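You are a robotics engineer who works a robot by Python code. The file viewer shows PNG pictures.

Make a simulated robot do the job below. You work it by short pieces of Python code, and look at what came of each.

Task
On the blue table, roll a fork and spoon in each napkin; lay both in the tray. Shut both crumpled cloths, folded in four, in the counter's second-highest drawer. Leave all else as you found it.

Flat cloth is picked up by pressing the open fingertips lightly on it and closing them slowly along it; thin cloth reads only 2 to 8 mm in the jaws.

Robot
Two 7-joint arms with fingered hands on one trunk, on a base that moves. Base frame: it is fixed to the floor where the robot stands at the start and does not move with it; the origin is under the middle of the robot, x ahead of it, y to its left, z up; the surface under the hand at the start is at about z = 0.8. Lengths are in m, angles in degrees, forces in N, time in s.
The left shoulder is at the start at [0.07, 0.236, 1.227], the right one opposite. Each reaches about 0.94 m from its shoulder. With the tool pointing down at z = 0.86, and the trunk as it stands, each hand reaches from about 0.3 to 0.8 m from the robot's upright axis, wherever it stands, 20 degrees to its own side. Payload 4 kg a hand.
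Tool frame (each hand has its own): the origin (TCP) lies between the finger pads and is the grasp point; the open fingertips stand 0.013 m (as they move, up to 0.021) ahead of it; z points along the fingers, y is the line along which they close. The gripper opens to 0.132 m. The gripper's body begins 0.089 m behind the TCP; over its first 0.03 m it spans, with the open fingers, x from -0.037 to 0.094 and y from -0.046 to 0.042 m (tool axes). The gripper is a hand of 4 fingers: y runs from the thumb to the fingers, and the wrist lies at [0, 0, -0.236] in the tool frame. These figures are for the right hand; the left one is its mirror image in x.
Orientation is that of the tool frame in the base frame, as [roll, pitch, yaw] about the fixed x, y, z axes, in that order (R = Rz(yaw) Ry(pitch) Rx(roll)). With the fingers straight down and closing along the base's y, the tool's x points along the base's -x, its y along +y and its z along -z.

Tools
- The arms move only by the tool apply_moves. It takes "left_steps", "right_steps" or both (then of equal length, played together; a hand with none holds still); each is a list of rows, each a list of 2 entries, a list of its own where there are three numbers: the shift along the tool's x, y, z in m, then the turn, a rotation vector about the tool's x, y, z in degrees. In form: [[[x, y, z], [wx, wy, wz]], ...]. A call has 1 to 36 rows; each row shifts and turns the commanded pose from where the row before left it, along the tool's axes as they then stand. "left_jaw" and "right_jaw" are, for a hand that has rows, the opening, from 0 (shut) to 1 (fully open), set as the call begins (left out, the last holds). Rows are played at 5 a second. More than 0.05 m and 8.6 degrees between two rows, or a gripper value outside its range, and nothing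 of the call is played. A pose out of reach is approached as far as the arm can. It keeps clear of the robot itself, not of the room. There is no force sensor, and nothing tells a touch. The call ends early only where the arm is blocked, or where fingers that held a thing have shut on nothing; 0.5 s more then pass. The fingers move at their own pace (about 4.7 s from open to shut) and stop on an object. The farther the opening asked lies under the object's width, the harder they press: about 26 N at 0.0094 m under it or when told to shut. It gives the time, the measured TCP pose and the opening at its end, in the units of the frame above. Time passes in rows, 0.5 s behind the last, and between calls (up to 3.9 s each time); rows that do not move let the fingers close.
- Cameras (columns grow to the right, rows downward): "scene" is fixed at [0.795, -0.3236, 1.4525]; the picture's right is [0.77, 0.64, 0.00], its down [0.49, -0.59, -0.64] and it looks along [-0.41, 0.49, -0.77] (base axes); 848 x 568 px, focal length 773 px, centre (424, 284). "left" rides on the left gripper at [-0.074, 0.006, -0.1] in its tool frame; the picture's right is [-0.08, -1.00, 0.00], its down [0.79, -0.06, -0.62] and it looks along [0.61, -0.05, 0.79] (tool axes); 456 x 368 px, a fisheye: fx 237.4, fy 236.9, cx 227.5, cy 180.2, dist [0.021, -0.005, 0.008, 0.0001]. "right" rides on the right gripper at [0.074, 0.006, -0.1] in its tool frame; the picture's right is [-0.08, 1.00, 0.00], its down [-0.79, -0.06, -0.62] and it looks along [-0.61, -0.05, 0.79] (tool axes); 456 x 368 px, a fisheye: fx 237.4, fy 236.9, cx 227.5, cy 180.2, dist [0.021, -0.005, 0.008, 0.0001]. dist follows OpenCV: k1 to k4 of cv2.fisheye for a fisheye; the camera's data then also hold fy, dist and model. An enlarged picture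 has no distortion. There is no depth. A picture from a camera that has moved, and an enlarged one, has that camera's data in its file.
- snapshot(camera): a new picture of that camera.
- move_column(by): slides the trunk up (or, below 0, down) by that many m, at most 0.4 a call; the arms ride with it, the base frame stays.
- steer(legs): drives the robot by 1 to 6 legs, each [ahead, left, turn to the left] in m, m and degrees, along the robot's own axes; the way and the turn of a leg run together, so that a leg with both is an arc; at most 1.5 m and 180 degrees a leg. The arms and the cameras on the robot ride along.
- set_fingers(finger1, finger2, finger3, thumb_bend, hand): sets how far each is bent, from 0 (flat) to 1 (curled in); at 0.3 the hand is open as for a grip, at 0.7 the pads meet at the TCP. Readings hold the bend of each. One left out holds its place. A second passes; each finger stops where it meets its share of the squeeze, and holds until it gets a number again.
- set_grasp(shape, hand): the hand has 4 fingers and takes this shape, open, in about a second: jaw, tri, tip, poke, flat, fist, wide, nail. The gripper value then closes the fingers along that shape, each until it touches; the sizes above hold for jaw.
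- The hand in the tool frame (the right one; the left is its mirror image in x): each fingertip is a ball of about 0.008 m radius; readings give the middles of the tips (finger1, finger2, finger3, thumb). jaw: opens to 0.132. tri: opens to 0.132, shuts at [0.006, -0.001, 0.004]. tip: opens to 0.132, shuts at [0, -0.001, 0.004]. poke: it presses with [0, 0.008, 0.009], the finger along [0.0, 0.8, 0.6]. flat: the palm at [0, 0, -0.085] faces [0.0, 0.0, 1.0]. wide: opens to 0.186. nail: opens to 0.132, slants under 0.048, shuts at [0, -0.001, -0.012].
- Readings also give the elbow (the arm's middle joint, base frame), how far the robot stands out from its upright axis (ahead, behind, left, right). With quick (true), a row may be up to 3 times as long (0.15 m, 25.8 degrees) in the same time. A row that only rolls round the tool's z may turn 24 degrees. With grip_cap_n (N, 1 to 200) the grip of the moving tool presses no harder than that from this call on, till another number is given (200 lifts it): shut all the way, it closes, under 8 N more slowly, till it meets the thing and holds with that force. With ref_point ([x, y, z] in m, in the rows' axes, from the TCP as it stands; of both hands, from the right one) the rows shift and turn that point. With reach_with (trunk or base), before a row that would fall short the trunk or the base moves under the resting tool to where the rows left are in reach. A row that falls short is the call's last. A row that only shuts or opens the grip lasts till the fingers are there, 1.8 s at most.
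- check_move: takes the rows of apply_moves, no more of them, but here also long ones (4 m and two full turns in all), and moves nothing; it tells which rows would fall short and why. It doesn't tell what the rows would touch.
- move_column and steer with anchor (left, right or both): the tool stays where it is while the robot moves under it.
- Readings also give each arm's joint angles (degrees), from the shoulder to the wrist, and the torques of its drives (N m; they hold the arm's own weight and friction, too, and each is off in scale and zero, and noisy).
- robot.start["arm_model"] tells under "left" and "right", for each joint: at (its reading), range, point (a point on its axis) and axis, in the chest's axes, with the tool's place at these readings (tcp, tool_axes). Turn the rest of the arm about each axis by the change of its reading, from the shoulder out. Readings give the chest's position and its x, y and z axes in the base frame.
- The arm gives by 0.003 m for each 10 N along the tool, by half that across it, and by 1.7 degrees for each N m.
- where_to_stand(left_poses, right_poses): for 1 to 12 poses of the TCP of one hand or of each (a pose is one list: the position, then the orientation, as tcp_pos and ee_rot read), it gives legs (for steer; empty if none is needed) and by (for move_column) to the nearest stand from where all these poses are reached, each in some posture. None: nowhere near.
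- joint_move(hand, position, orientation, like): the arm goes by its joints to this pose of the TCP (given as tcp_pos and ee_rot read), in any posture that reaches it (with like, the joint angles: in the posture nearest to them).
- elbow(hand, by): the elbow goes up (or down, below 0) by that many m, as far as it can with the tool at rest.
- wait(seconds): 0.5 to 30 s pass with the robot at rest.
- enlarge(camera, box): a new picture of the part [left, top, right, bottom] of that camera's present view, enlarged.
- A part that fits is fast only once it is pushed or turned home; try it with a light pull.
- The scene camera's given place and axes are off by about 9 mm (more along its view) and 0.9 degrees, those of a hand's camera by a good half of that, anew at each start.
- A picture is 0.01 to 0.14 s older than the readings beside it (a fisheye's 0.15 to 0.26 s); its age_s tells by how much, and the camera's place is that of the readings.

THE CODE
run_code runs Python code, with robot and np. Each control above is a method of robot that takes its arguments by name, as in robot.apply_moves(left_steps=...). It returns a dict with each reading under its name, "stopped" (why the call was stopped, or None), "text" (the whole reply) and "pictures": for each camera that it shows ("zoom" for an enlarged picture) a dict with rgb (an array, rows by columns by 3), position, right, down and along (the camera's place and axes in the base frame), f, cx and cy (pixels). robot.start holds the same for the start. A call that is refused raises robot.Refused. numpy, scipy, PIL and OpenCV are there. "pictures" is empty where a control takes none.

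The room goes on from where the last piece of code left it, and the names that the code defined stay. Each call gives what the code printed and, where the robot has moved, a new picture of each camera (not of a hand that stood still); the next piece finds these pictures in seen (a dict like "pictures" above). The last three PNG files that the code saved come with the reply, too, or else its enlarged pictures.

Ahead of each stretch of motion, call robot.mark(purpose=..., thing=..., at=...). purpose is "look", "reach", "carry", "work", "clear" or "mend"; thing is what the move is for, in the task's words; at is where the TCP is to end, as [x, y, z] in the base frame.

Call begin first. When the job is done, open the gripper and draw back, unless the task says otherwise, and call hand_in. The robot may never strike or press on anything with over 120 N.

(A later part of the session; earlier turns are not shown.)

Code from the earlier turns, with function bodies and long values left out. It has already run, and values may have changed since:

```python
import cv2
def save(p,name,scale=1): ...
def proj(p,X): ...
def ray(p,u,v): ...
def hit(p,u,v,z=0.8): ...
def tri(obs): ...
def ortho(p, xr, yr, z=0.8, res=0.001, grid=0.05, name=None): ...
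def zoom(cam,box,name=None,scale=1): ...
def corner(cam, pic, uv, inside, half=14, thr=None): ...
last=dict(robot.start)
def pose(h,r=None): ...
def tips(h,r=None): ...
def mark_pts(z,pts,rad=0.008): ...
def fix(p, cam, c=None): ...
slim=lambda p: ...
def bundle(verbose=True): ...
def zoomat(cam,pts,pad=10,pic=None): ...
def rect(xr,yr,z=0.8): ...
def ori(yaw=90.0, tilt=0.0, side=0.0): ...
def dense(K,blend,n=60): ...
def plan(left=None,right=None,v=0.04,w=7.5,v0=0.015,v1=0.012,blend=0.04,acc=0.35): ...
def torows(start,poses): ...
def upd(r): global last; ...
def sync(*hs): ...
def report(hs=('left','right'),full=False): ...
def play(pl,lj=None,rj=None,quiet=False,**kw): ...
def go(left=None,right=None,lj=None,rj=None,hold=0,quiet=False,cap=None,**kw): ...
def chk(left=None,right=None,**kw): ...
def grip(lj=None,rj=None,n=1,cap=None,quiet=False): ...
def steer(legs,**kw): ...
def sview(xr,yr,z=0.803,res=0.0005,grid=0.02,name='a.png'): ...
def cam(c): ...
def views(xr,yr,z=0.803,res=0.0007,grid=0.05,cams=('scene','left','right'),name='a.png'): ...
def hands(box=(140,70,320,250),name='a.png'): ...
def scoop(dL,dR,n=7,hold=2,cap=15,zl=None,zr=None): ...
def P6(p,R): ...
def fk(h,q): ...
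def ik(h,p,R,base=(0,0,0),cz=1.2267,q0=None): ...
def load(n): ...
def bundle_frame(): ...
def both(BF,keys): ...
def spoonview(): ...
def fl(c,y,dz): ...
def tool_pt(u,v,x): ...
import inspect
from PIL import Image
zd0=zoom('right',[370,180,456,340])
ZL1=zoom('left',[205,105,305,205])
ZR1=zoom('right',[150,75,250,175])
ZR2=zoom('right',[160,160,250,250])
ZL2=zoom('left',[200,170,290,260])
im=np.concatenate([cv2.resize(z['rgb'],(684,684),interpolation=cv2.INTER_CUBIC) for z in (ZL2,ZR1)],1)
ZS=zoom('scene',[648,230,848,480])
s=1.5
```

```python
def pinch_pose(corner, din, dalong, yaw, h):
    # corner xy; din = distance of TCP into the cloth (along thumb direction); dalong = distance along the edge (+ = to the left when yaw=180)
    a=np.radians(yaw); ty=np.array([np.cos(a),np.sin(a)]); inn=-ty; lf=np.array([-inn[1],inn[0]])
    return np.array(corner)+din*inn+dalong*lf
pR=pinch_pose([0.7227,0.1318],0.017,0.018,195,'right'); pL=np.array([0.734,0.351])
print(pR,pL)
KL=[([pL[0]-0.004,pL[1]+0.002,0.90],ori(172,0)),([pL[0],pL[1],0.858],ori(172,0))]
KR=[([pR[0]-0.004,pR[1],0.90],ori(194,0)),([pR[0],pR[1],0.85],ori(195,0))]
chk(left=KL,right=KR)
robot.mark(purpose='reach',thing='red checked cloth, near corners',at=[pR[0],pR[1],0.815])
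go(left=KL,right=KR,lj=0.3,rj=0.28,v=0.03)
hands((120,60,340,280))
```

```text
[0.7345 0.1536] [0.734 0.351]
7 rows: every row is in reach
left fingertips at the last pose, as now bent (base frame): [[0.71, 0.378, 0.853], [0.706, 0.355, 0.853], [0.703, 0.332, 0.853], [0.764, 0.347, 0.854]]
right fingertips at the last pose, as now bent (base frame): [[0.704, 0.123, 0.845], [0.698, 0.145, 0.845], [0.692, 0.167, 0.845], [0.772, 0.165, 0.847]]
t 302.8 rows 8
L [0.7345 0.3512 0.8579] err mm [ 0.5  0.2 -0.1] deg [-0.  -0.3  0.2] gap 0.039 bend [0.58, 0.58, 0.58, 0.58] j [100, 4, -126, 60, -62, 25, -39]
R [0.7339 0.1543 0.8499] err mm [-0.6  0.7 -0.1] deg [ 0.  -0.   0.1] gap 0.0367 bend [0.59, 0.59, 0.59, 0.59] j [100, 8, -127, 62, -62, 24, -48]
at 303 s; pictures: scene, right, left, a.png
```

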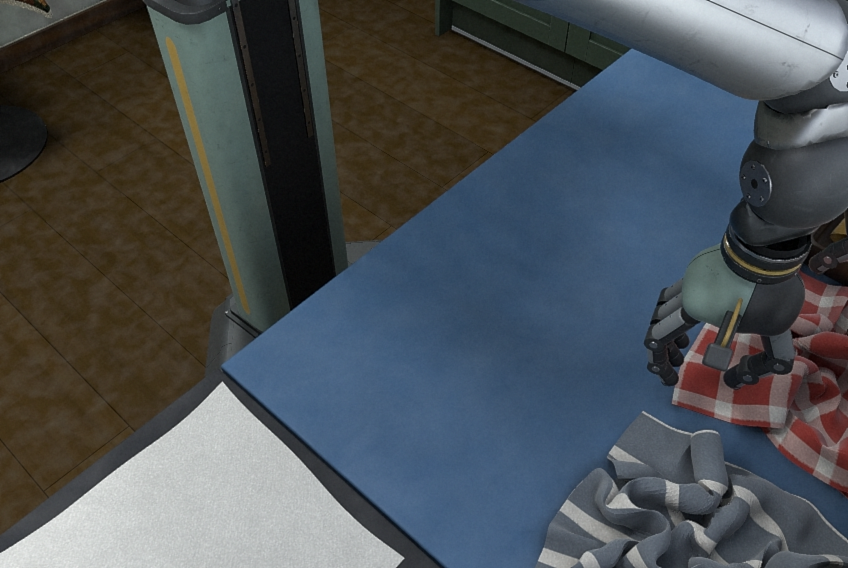

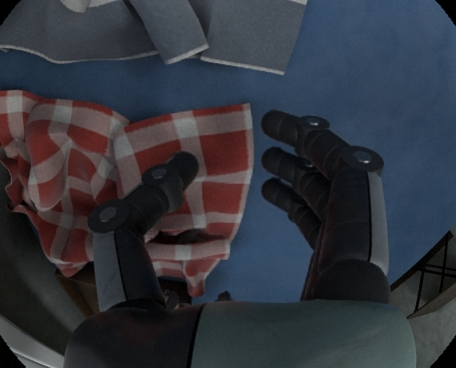

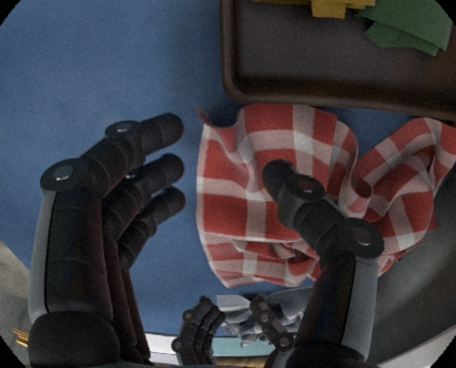

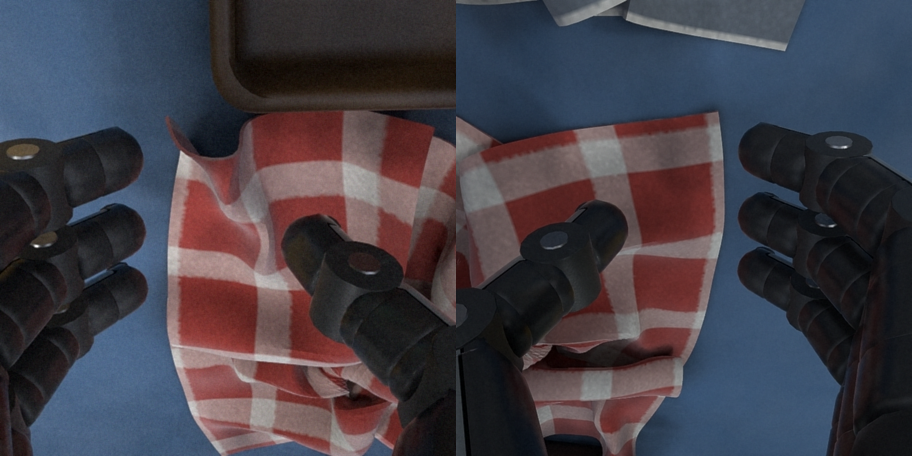

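```python
from PIL import ImageDraw
print(tips('left')); 
def land(z=0.804,box=(130,70,330,270),name='a.png',shift={'left':(0,0),'right':(0,0)},hs=('left','right'),S=1.6):
    ims=[];out={}
    for h in hs:
        zp=zoom(h,list(box)); out[h]=zp
        im=Image.fromarray(zp['rgb']).resize((int(456*S),int(456*S)),Image.LANCZOS); d=ImageDraw.Draw(im)
        for t in tips(h):
            c=np.array([t[0]+shift[h][0],t[1]+shift[h][1],z])
            pts=[np.array(proj(zp,c+0.008*np.array([np.cos(a),np.sin(a),0]))).ravel()[:2]*S for a in np.linspace(0,2*np.pi,17)]
            d.line([tuple(p) for p in pts],fill=(0,255,0),width=1)
        ims.append(np.array(im))
    Image.fromarray(np.concatenate(ims,1)).save(name); return out
o=land()
print('L corner',hit(cam('left'),198,110,0.812),'R corner',hit(cam('right'),249,103,0.804))
print(tri([(cam('right'),249,103),(ZR1,(1094-684)/1.5,109/1.5)]))
```

```text
[[0.7095 0.378  0.8528]
 [0.7075 0.3547 0.8529]
 [0.7034 0.3322 0.8528]
 [0.7646 0.3473 0.854 ]]
L corner [0.7203 0.3718 0.812 ] R corner [0.7243 0.1316 0.804 ]
(array([0.7234, 0.1334, 0.7982]), [8.517910517059842e-05, 8.533421362891209e-05])
at 303 s; pictures: a.png
```

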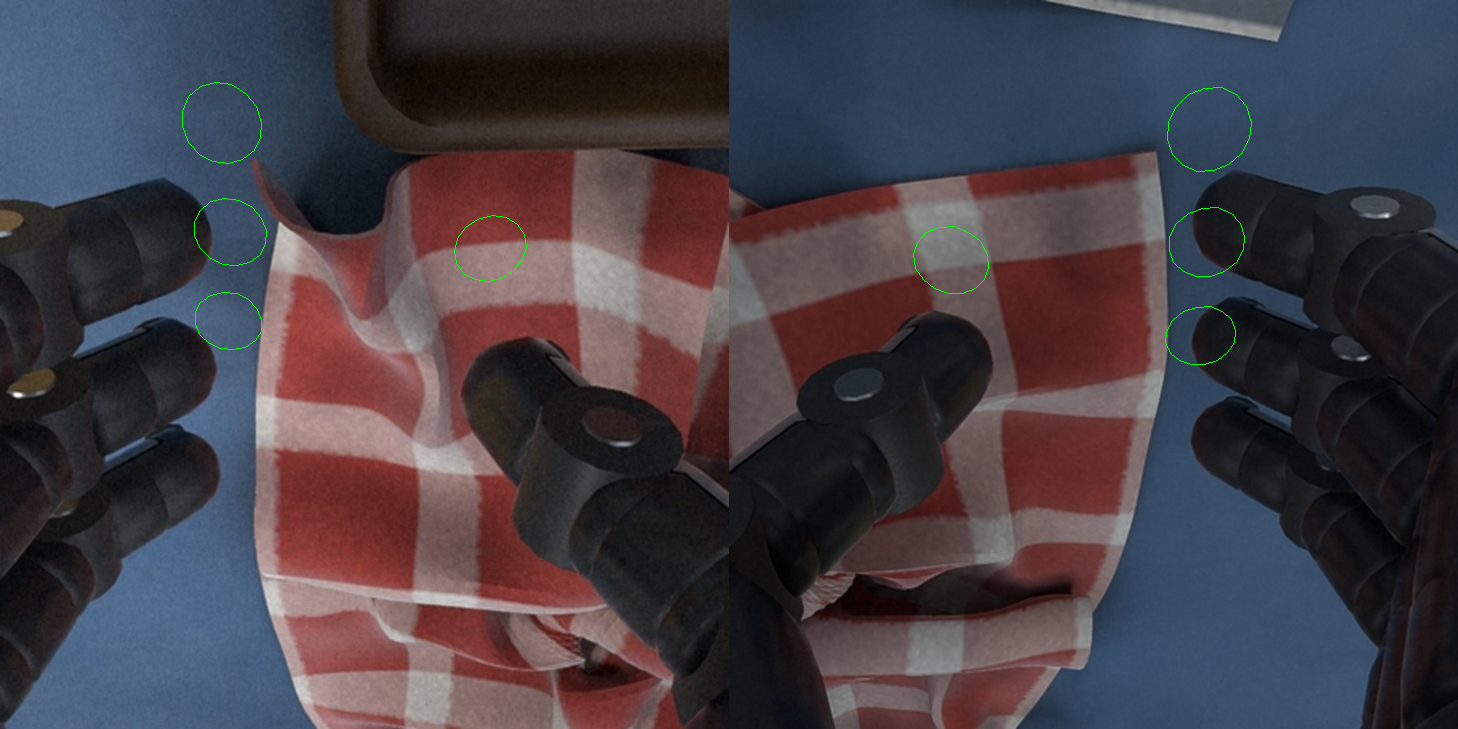

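```python
go(left=[([0.7335,0.348,0.8188],ori(172,0))],right=[([0.7345,0.1545,0.8152],ori(195,0))],v=0.012,v0=0.008,v1=0.004)
hands((120,60,340,280),'b.png')
robot.mark(purpose='work',thing='red checked cloth, pinch near corners',at=[0.7345,0.1545,0.815])
grip(lj=0,rj=0,n=2,cap=15)
hands((120,60,340,280))
```

```text
t 304.3 rows 5
L [0.7343 0.3485 0.8222] err mm [0.8 0.5 3.4] deg [-0.1 -0.5  0.2] gap 0.0393 bend [0.58, 0.58, 0.58, 0.58] j [96, 3, -128, 56, -60, 24, -39]
R [0.7346 0.1552 0.8179] err mm [0.1 0.7 2.7] deg [-0.  -0.3  0.1] gap 0.0369 bend [0.59, 0.59, 0.59, 0.59] j [96, 7, -128, 59, -59, 23, -48]
t 307.5 rows 2
L [0.7347 0.3479 0.8228] err mm [ 1.2 -0.1  4. ] deg [-0.2 -0.4  0.2] gap 0.0 bend [0.75, 0.7, 0.76, 0.69] j [96, 3, -128, 56, -60, 24, -40]
R [0.735  0.1556 0.8193] err mm [0.5 1.1 4.1] deg [ 0.  -0.1 -0. ] gap 0.0 bend [0.74, 0.69, 0.76, 0.7] j [96, 6, -128, 58, -60, 24, -48]
at 308 s; pictures: scene, right, left, b.png, a.png
```

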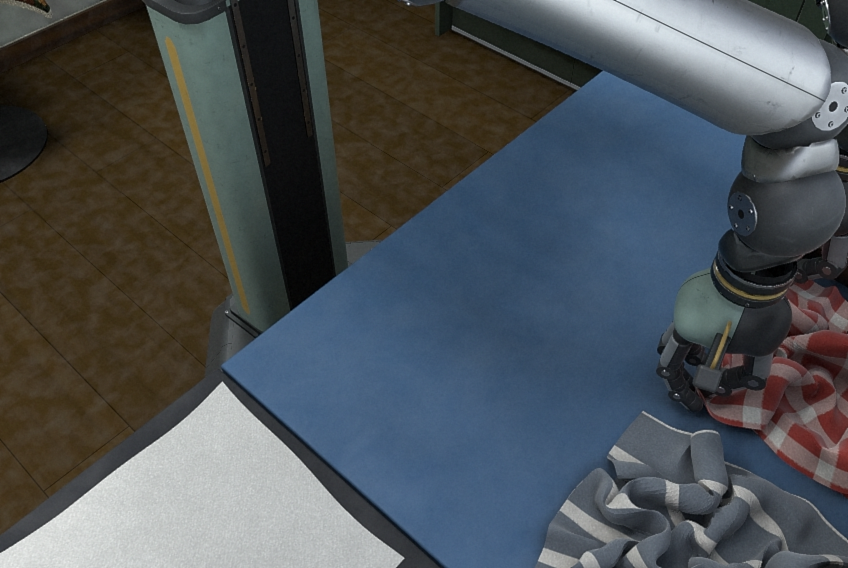

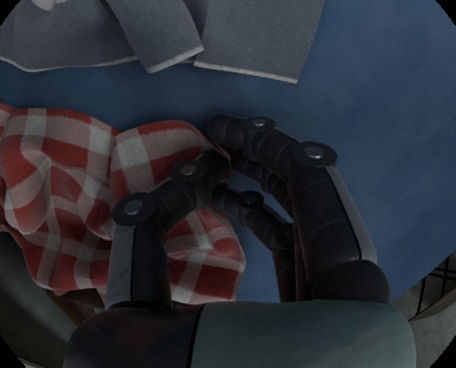

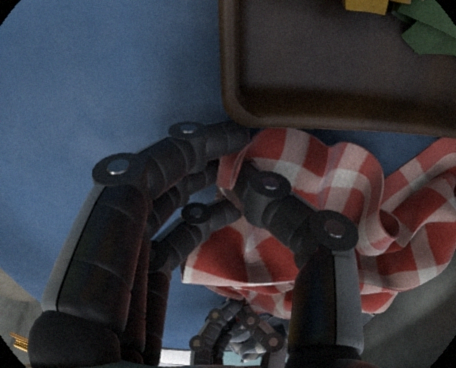

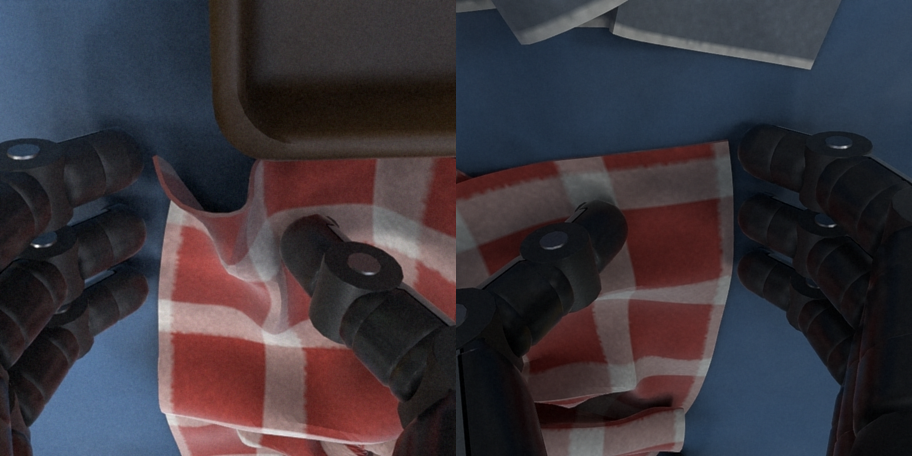

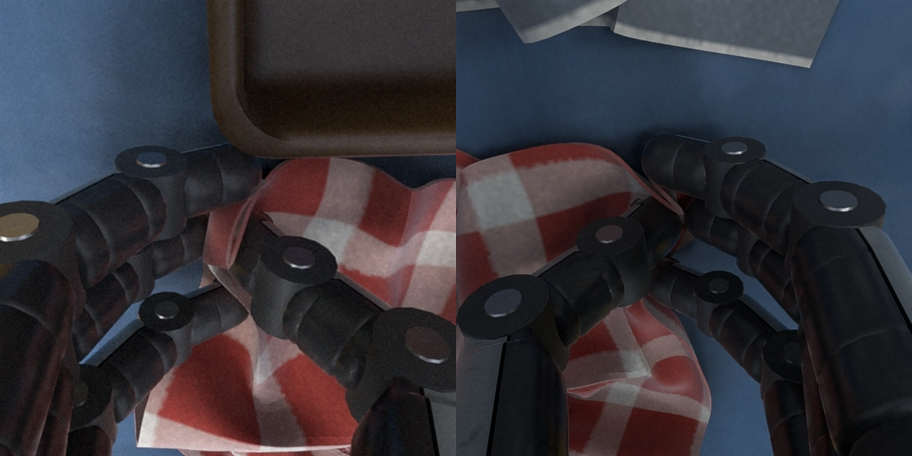

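```python
hands((180,110,280,210))
save(zoom('scene',[650,350,780,450]),'b.png')
report(('left','right'),True)
```

```text
L [0.7347 0.3479 0.8228] err mm [ 1.2 -0.1  4. ] deg [-0.2 -0.4  0.2] gap 0.0 bend [0.75, 0.7, 0.76, 0.69] j [96, 3, -128, 56, -60, 24, -40]
   tips [[-0.0235, -0.003, 0.0028], [0.0004, 0.0074, 0.0059], [0.023, -0.0055, 0.002], [0.0007, -0.0103, 0.0029]] tq [19.94, 0.4, 4.5, -2.2, -0.24, -0.01, -0.08]
R [0.735  0.1556 0.8193] err mm [0.5 1.1 4.1] deg [ 0.  -0.1 -0. ] gap 0.0 bend [0.74, 0.69, 0.76, 0.7] j [96, 6, -128, 58, -60, 24, -48]
   tips [[0.0229, -0.0033, 0.003], [0.0006, 0.0081, 0.0073], [-0.0238, -0.0082, 0.0016], [0.0005, -0.0096, 0.0042]] tq [22.27, -0.44, 4.31, -3.02, 0.03, -0.17, 0.14]
at 308 s; pictures: a.png, b.png
```

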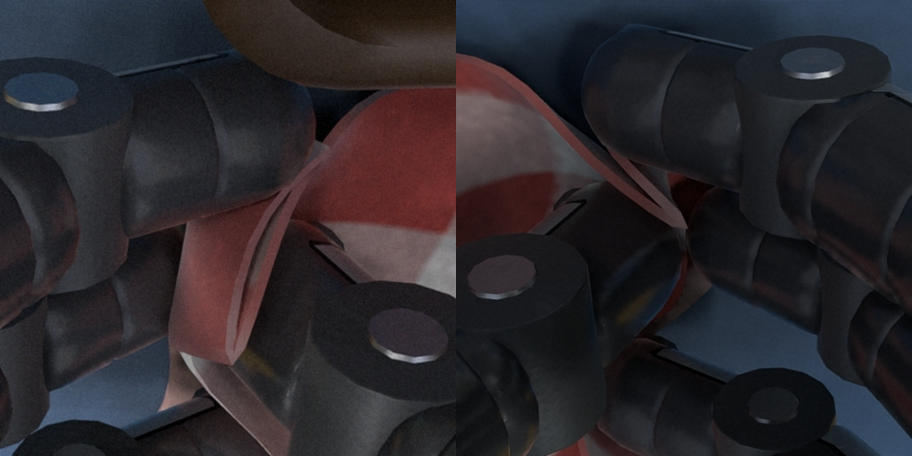

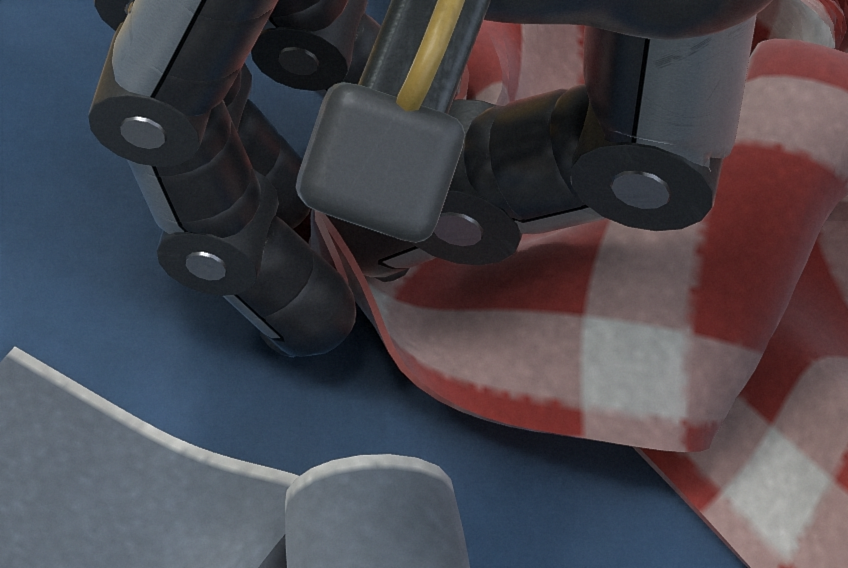

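```python
robot.mark(purpose='work',thing='red checked cloth, lift and spread',at=[0.64,0.135,0.96])
KL=[([0.728,0.348,0.845],ori(173,0)),([0.69,0.356,0.90],ori(177,0)),([0.65,0.375,0.96],ori(178,0))]
KR=[([0.729,0.1545,0.842],ori(193,0)),([0.69,0.146,0.897],ori(184,0)),([0.65,0.125,0.957],ori(180,0))]
go(left=KL,right=KR,v=0.02,v0=0.006,v1=0.01)
report(('left','right'))
```

```text
t 310.4 rows 11
L [0.65   0.3758 0.9594] err mm [ 0.   0.8 -0.6] deg [-0.1  0.1  0.2] gap 0.0 bend [0.75, 0.69, 0.76, 0.7] j [112, 20, -115, 90, -72, 20, -23]
R [0.6503 0.1255 0.9563] err mm [ 0.3  0.5 -0.7] deg [-0.2 -0.1  0.2] gap 0.0 bend [0.76, 0.67, 0.77, 0.7] j [113, 24, -118, 93, -71, 20, -23]
L [0.65   0.3758 0.9594] err mm [ 0.   0.8 -0.6] deg [-0.1  0.1  0.2] gap 0.0 bend [0.75, 0.69, 0.76, 0.7] j [112, 20, -115, 90, -72, 20, -23]
R [0.6503 0.1255 0.9563] err mm [ 0.3  0.5 -0.7] deg [-0.2 -0.1  0.2] gap 0.0 bend [0.76, 0.67, 0.77, 0.7] j [113, 24, -118, 93, -71, 20, -23]
at 311 s; pictures: scene, right, left
```

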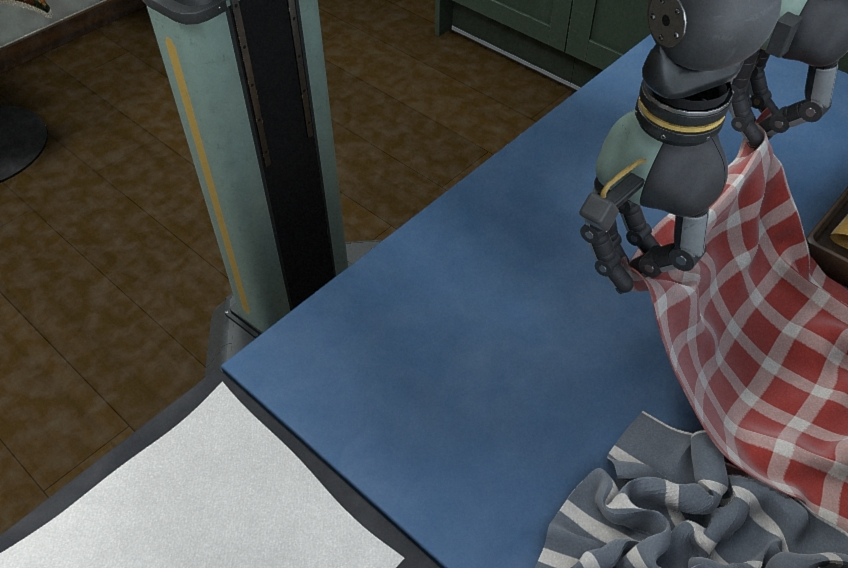

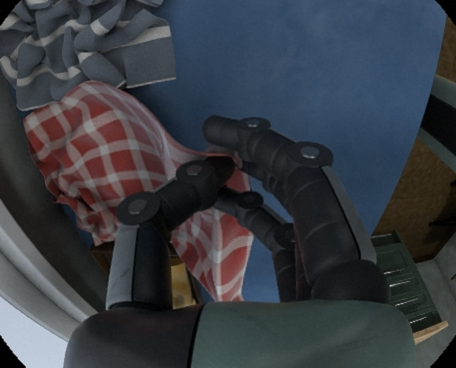

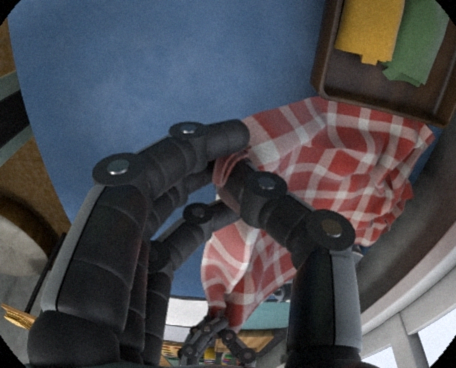

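```python
z1=zoom('left',[160,170,330,340]); z2=zoom('right',[130,150,290,310])
im=np.concatenate([cv2.resize(z['rgb'],(800,800),interpolation=cv2.INTER_CUBIC) for z in (z1,z2)],1); Image.fromarray(im).save('a.png')
zs=zoom('scene',[600,110,848,330]); save(zs,'b.png')
z3=zoom('left',[230,70,450,290]); z4=zoom('right',[10,60,220,270])
im=np.concatenate([cv2.resize(z['rgb'],(800,800),interpolation=cv2.INTER_CUBIC) for z in (z3,z4)],1); Image.fromarray(im).save('c.png')
```

```text
at 311 s; pictures: a.png, b.png, c.png
```

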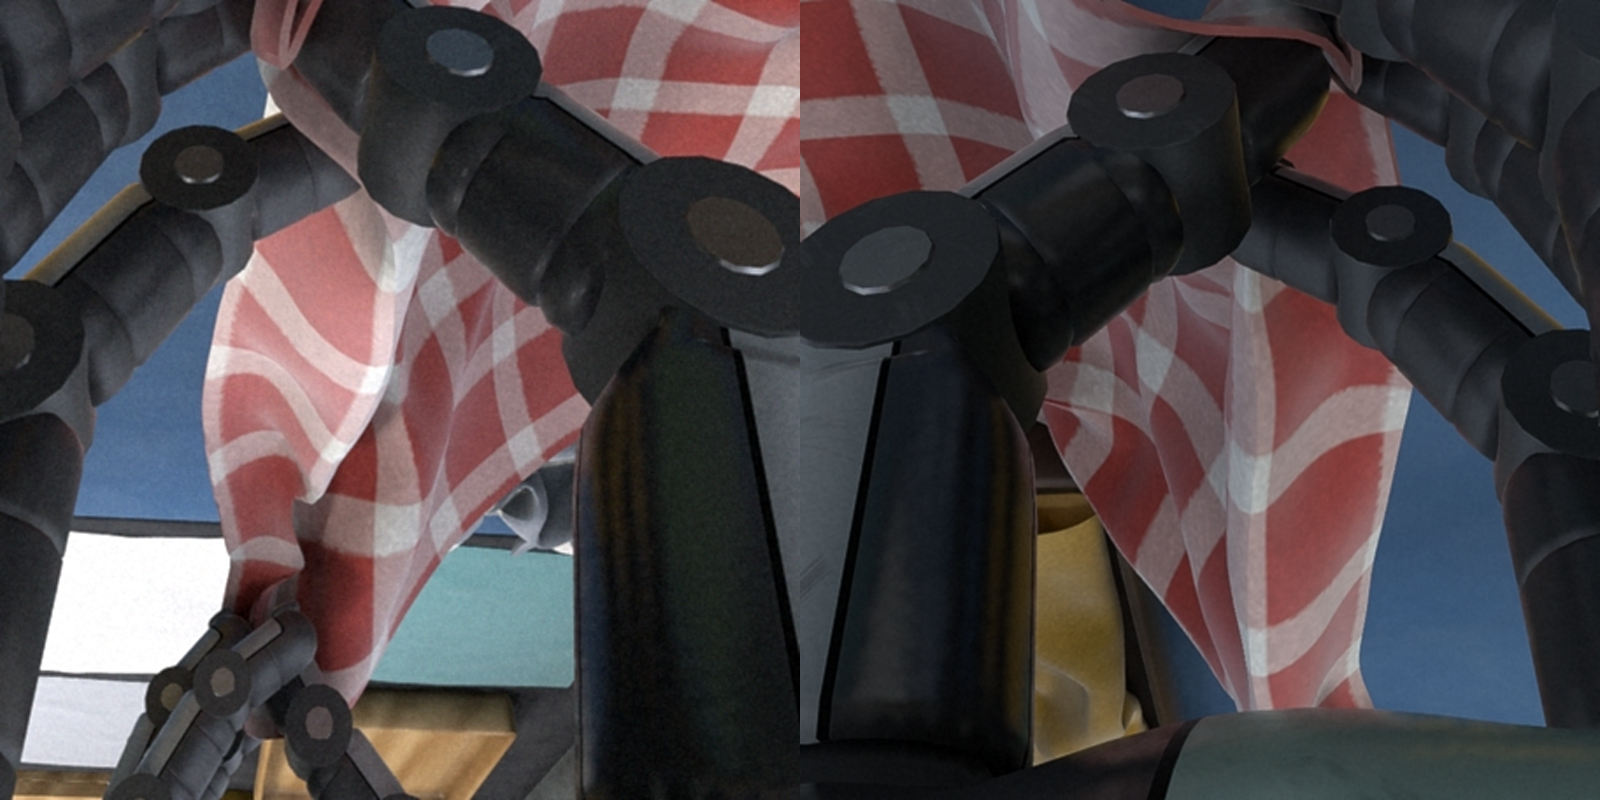

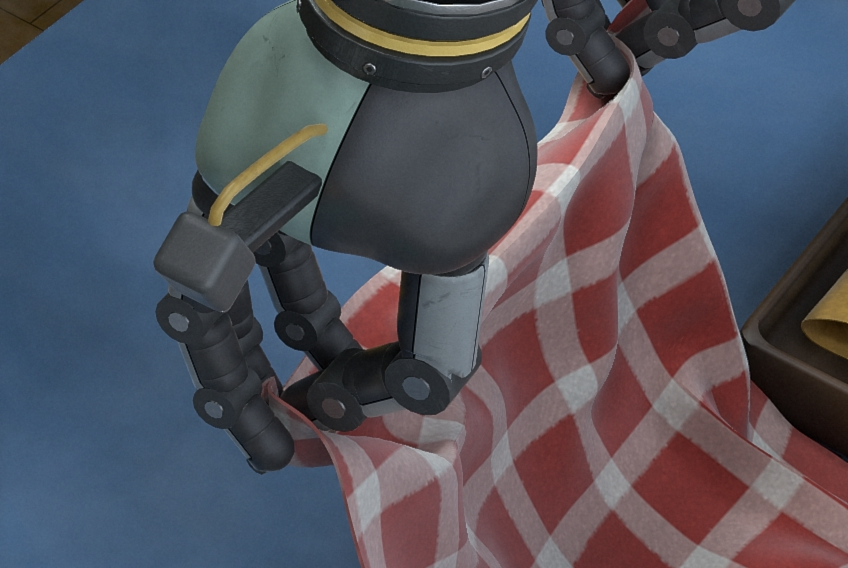

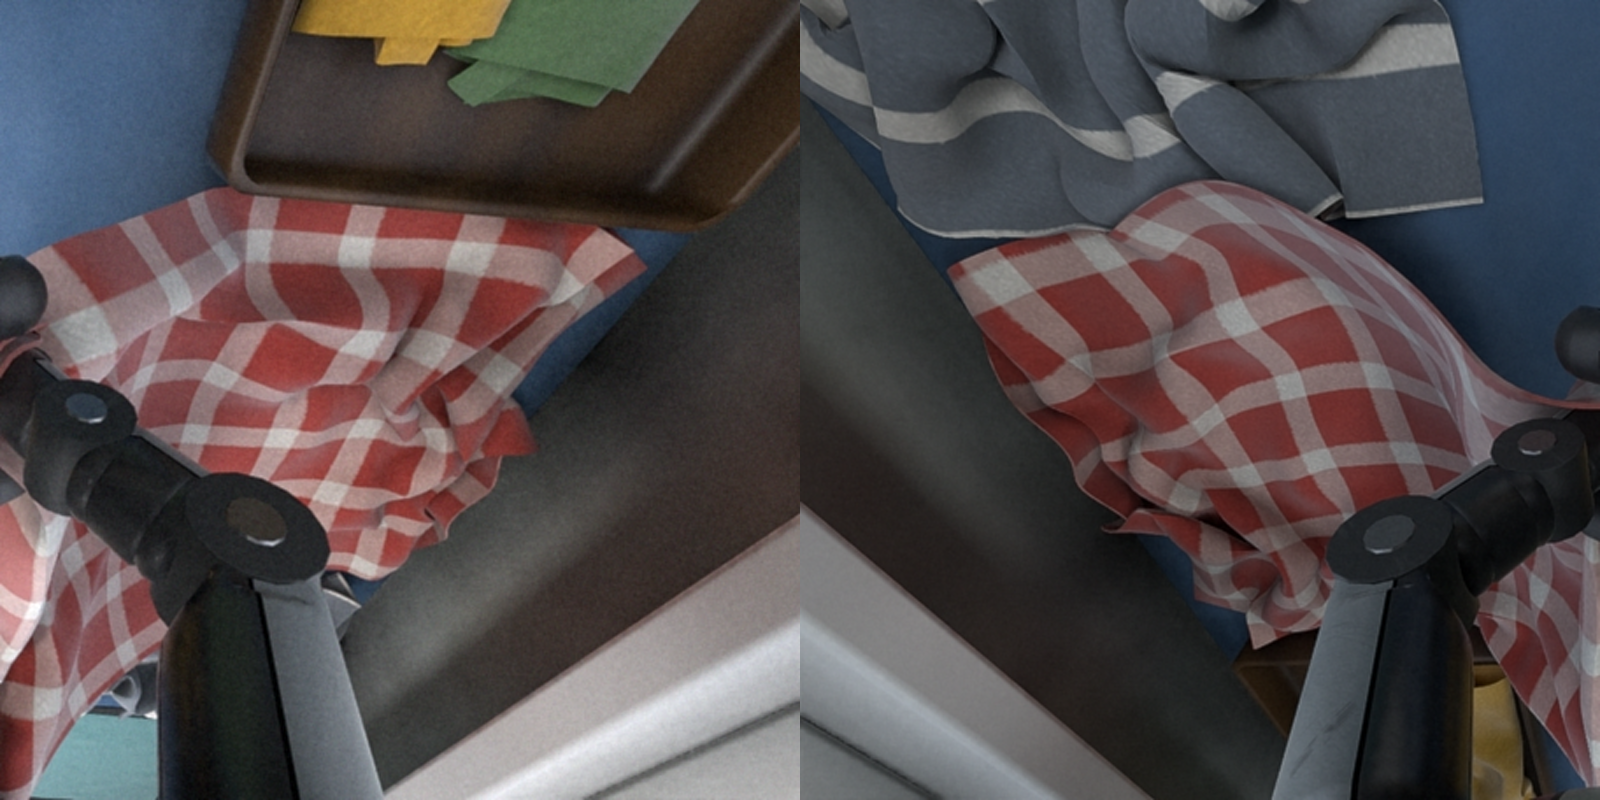

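```python
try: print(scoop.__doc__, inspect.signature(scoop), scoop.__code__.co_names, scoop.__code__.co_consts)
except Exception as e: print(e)
for tl in (0,15):
    KL=[([0.61,0.40,1.08],ori(178,tl/2)),([0.55,0.45,1.17],ori(178,tl)),([0.50,0.48,1.19],ori(178,tl))]
    KR=[([0.61,0.12,1.077],ori(179,tl/2)),([0.54,0.15,1.167],ori(178,tl)),([0.49,0.175,1.187],ori(178,tl))]
    chk(left=KL,right=KR)
    print(ik('left',*KL[-1],base=(0.0835,0.2634,0.2)),ik('right',*KR[-1],base=(0.0835,0.2634,0.2)))
```

```text
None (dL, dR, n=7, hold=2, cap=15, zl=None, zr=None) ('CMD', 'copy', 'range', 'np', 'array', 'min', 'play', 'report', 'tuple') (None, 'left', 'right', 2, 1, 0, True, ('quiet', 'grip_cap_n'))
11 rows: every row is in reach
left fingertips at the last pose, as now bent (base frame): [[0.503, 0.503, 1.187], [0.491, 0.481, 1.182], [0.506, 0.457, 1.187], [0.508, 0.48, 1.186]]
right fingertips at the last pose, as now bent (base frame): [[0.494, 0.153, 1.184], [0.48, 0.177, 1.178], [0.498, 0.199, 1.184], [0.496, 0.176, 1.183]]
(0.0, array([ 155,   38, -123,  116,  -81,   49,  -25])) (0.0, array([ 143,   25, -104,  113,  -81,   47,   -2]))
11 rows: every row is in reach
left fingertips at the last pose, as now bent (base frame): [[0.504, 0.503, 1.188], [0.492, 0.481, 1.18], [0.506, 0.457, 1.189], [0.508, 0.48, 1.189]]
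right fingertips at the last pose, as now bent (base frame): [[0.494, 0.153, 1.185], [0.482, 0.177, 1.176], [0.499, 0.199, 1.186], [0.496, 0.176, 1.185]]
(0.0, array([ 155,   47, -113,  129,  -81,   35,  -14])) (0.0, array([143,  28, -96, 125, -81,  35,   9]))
at 311 s; pictures: scene
```

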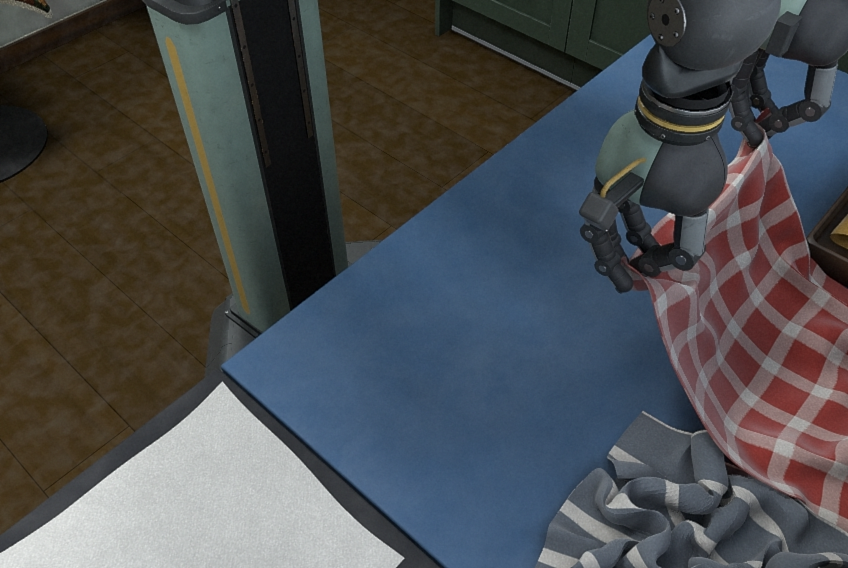

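```python
KL=[([0.61,0.40,1.08],ori(178,0)),([0.55,0.45,1.17],ori(178,0)),([0.495,0.48,1.195],ori(178,0))]
KR=[([0.61,0.12,1.077],ori(179,0)),([0.54,0.15,1.167],ori(178,0)),([0.483,0.175,1.192],ori(178,0))]
robot.mark(purpose='work',thing='red checked cloth, lift and spread',at=[0.483,0.175,1.192])
go(left=KL,right=KR,v=0.025,v0=0.01,v1=0.008)
upd(robot.wait(seconds=0.5))
z1=zoom('left',[140,130,340,340]); z2=zoom('right',[120,110,320,320])
im=np.concatenate([cv2.resize(z['rgb'],(800,800),interpolation=cv2.INTER_CUBIC) for z in (z1,z2)],1); Image.fromarray(im).save('a.png')
```

```text
t 314.8 rows 15
L [0.4943 0.4808 1.1945] err mm [-0.7  0.8 -0.5] deg [-0.  -0.  -0.1] gap 0.0 bend [0.75, 0.68, 0.76, 0.71] j [158, 37, -125, 118, -78, 50, -23]
R [0.4823 0.176  1.1913] err mm [-0.7  1.  -0.7] deg [-0.2 -0.1  0.3] gap 0.0 bend [0.72, 0.69, 0.72, 0.72] j [152, 24, -113, 116, -70, 52, 1]
at 316 s; pictures: scene, right, left, a.png
```

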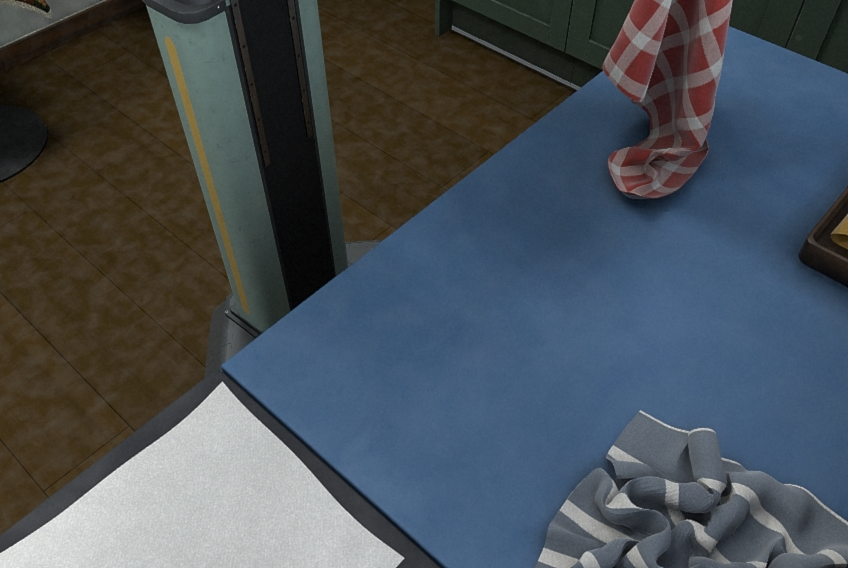

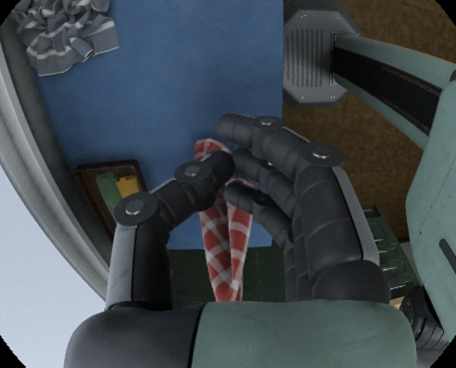

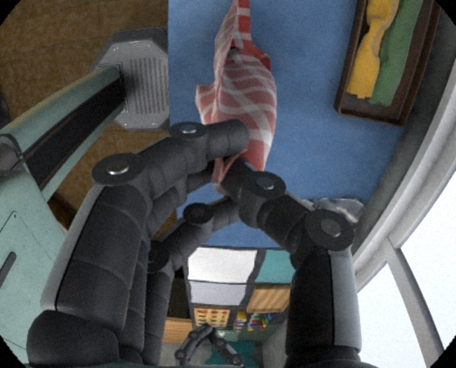

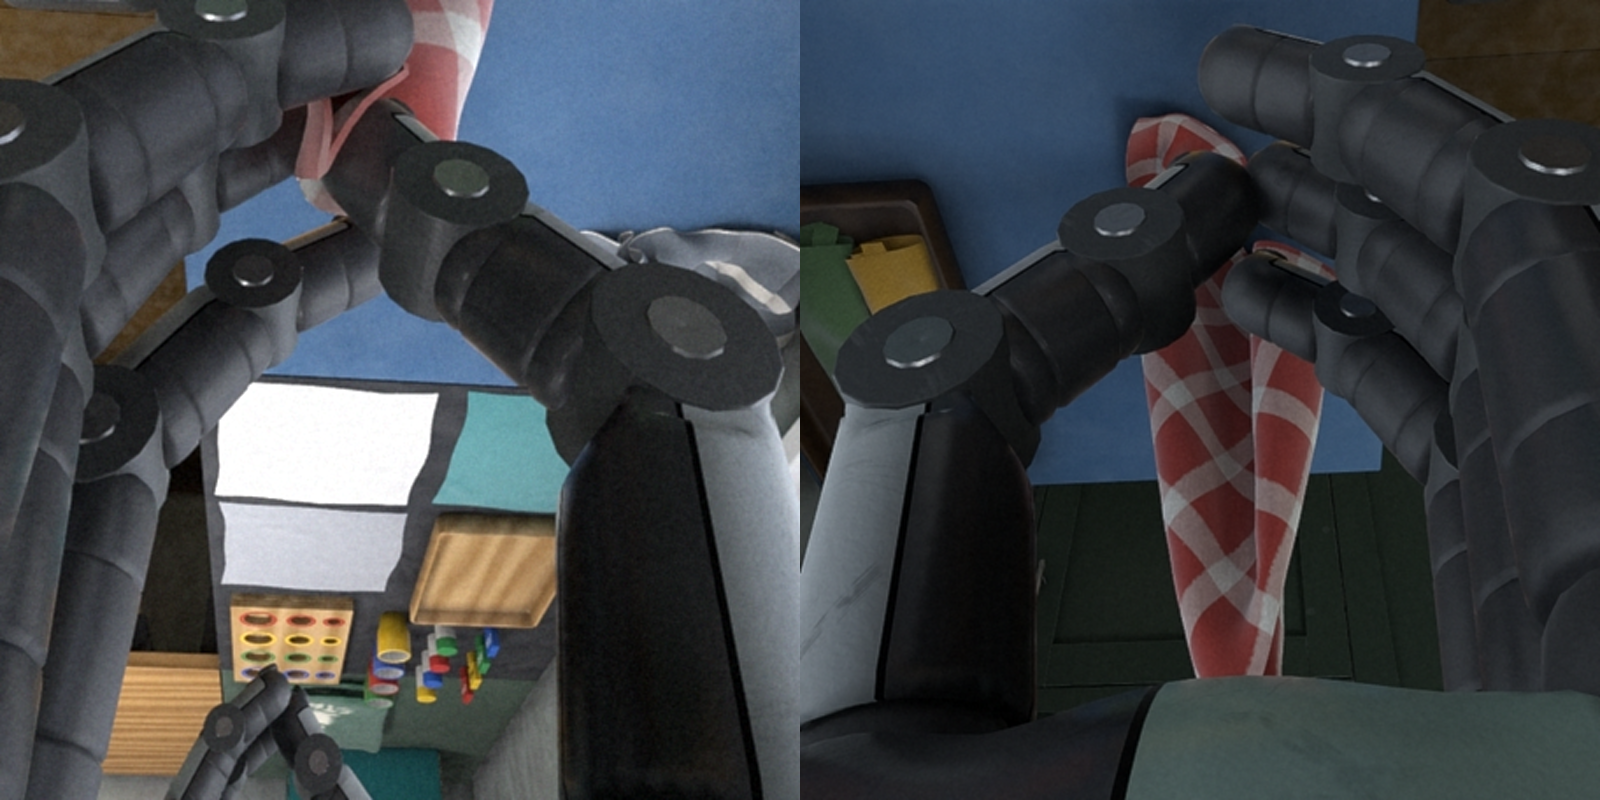

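```python
zs=zoom('scene',[560,0,790,210]); save(zs,'b.png',1.5)
z1=zoom('left',[170,0,310,140]); z2=zoom('right',[170,120,290,310])
im=np.concatenate([cv2.resize(z['rgb'],(800,800),interpolation=cv2.INTER_CUBIC) for z in (z1,z2)],1); Image.fromarray(im).save('a.png')
print(z1['rgb'].shape,z2['rgb'].shape,zs['rgb'].shape)
```

```text
(456, 456, 3) (456, 456, 3) (568, 848, 3)
at 319 s; pictures: b.png, a.png
```

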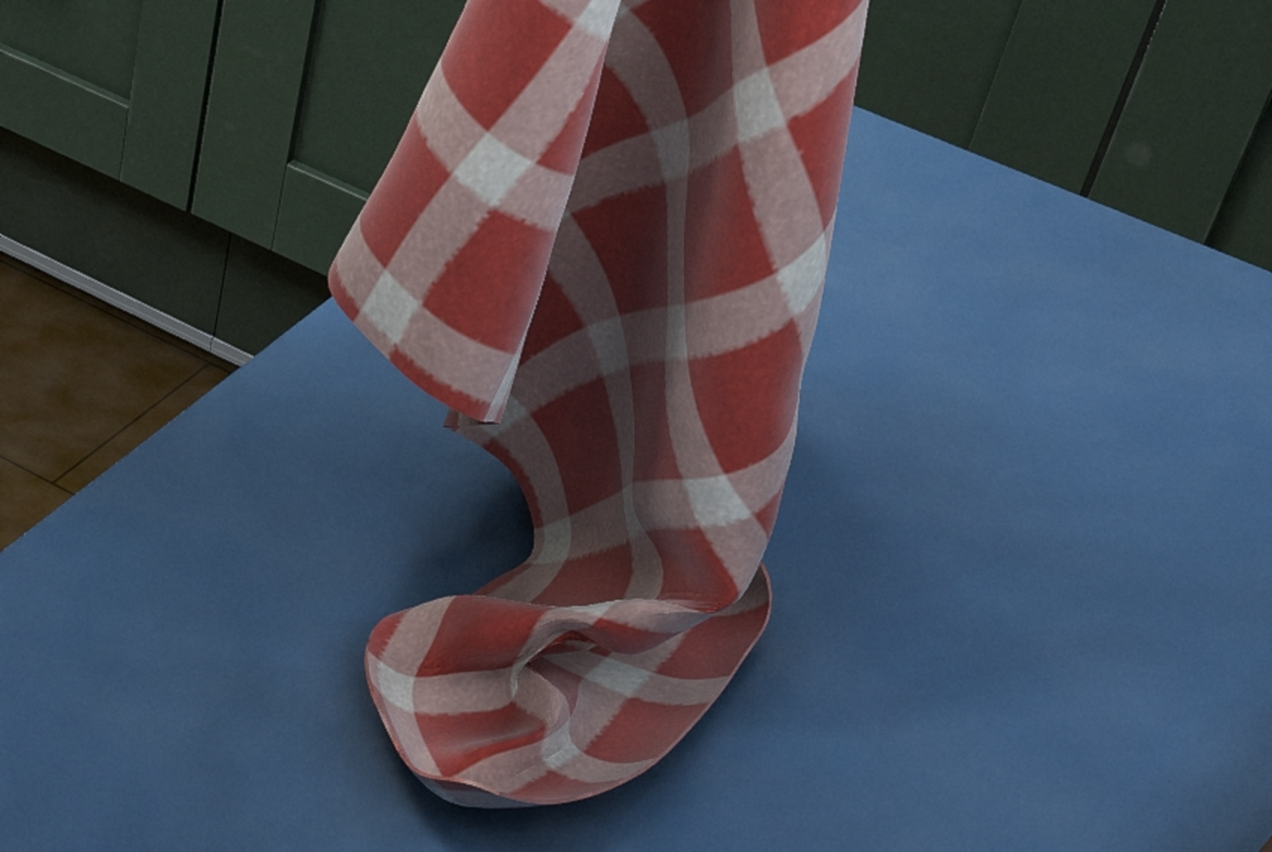

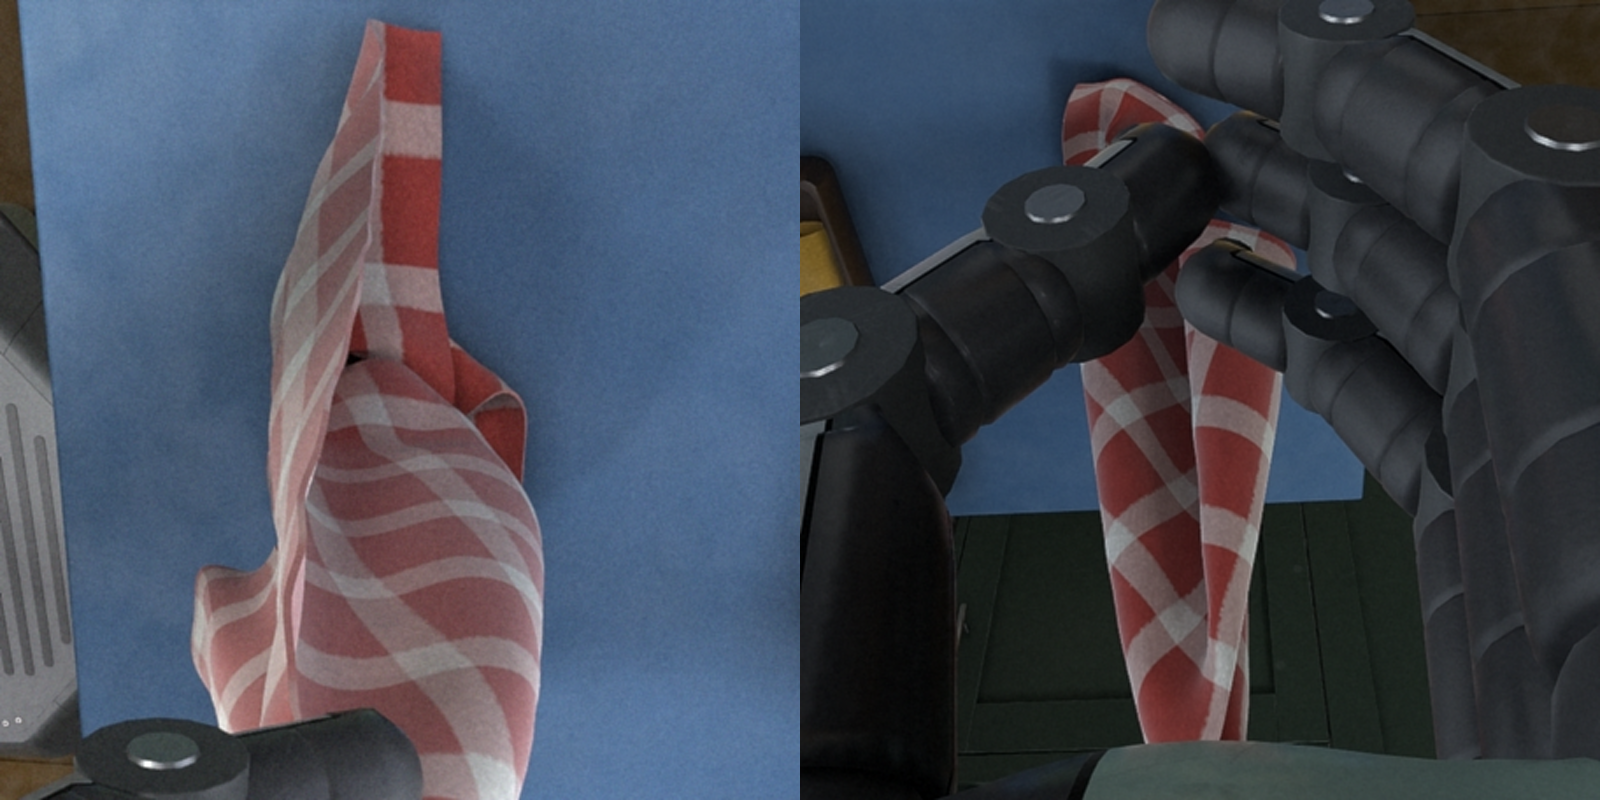

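```python
ZS2=zs; ZL3=z1; ZR3=z2
k=800/456
def S_(u,v): return (ZS2,u/1.5,v/1.5)
def L_(u,v): return (ZL3,u/k,v/k)
def R_(u,v): return (ZR3,(u-800)/k,v/k)
print('flap outer end',tri([S_(330,285),R_(1293,258)]), tri([S_(330,285),L_(205,570)]), tri([L_(205,570),R_(1293,258)]))
print('flap inner end',tri([S_(497,421),R_(1200,225)]))
z4=zoom('right',[195,160,265,230]); save(z4,'a.png',2); ZR4=z4
z5=zoom('scene',[590,50,690,130]); save(z5,'b.png',1.2); ZS3=z5
z6=zoom('left',[190,70,250,130]); save(z6,'c.png',1.5); ZL4=z6
```

```text
flap outer end (array([0.4492, 0.4343, 0.89  ]), [0.0011648917894024162, 0.001172811547118242]) (array([0.447 , 0.4363, 0.8873]), [0.000590483103000228, 0.0006054830519724263]) (array([0.448 , 0.4367, 0.8892]), [0.0014539952882804158, 0.0014542231676873934])
flap inner end (array([0.5062, 0.4311, 0.865 ]), [0.0062356314230205, 0.0062373670820889075])
at 319 s; pictures: a.png, b.png, c.png
```

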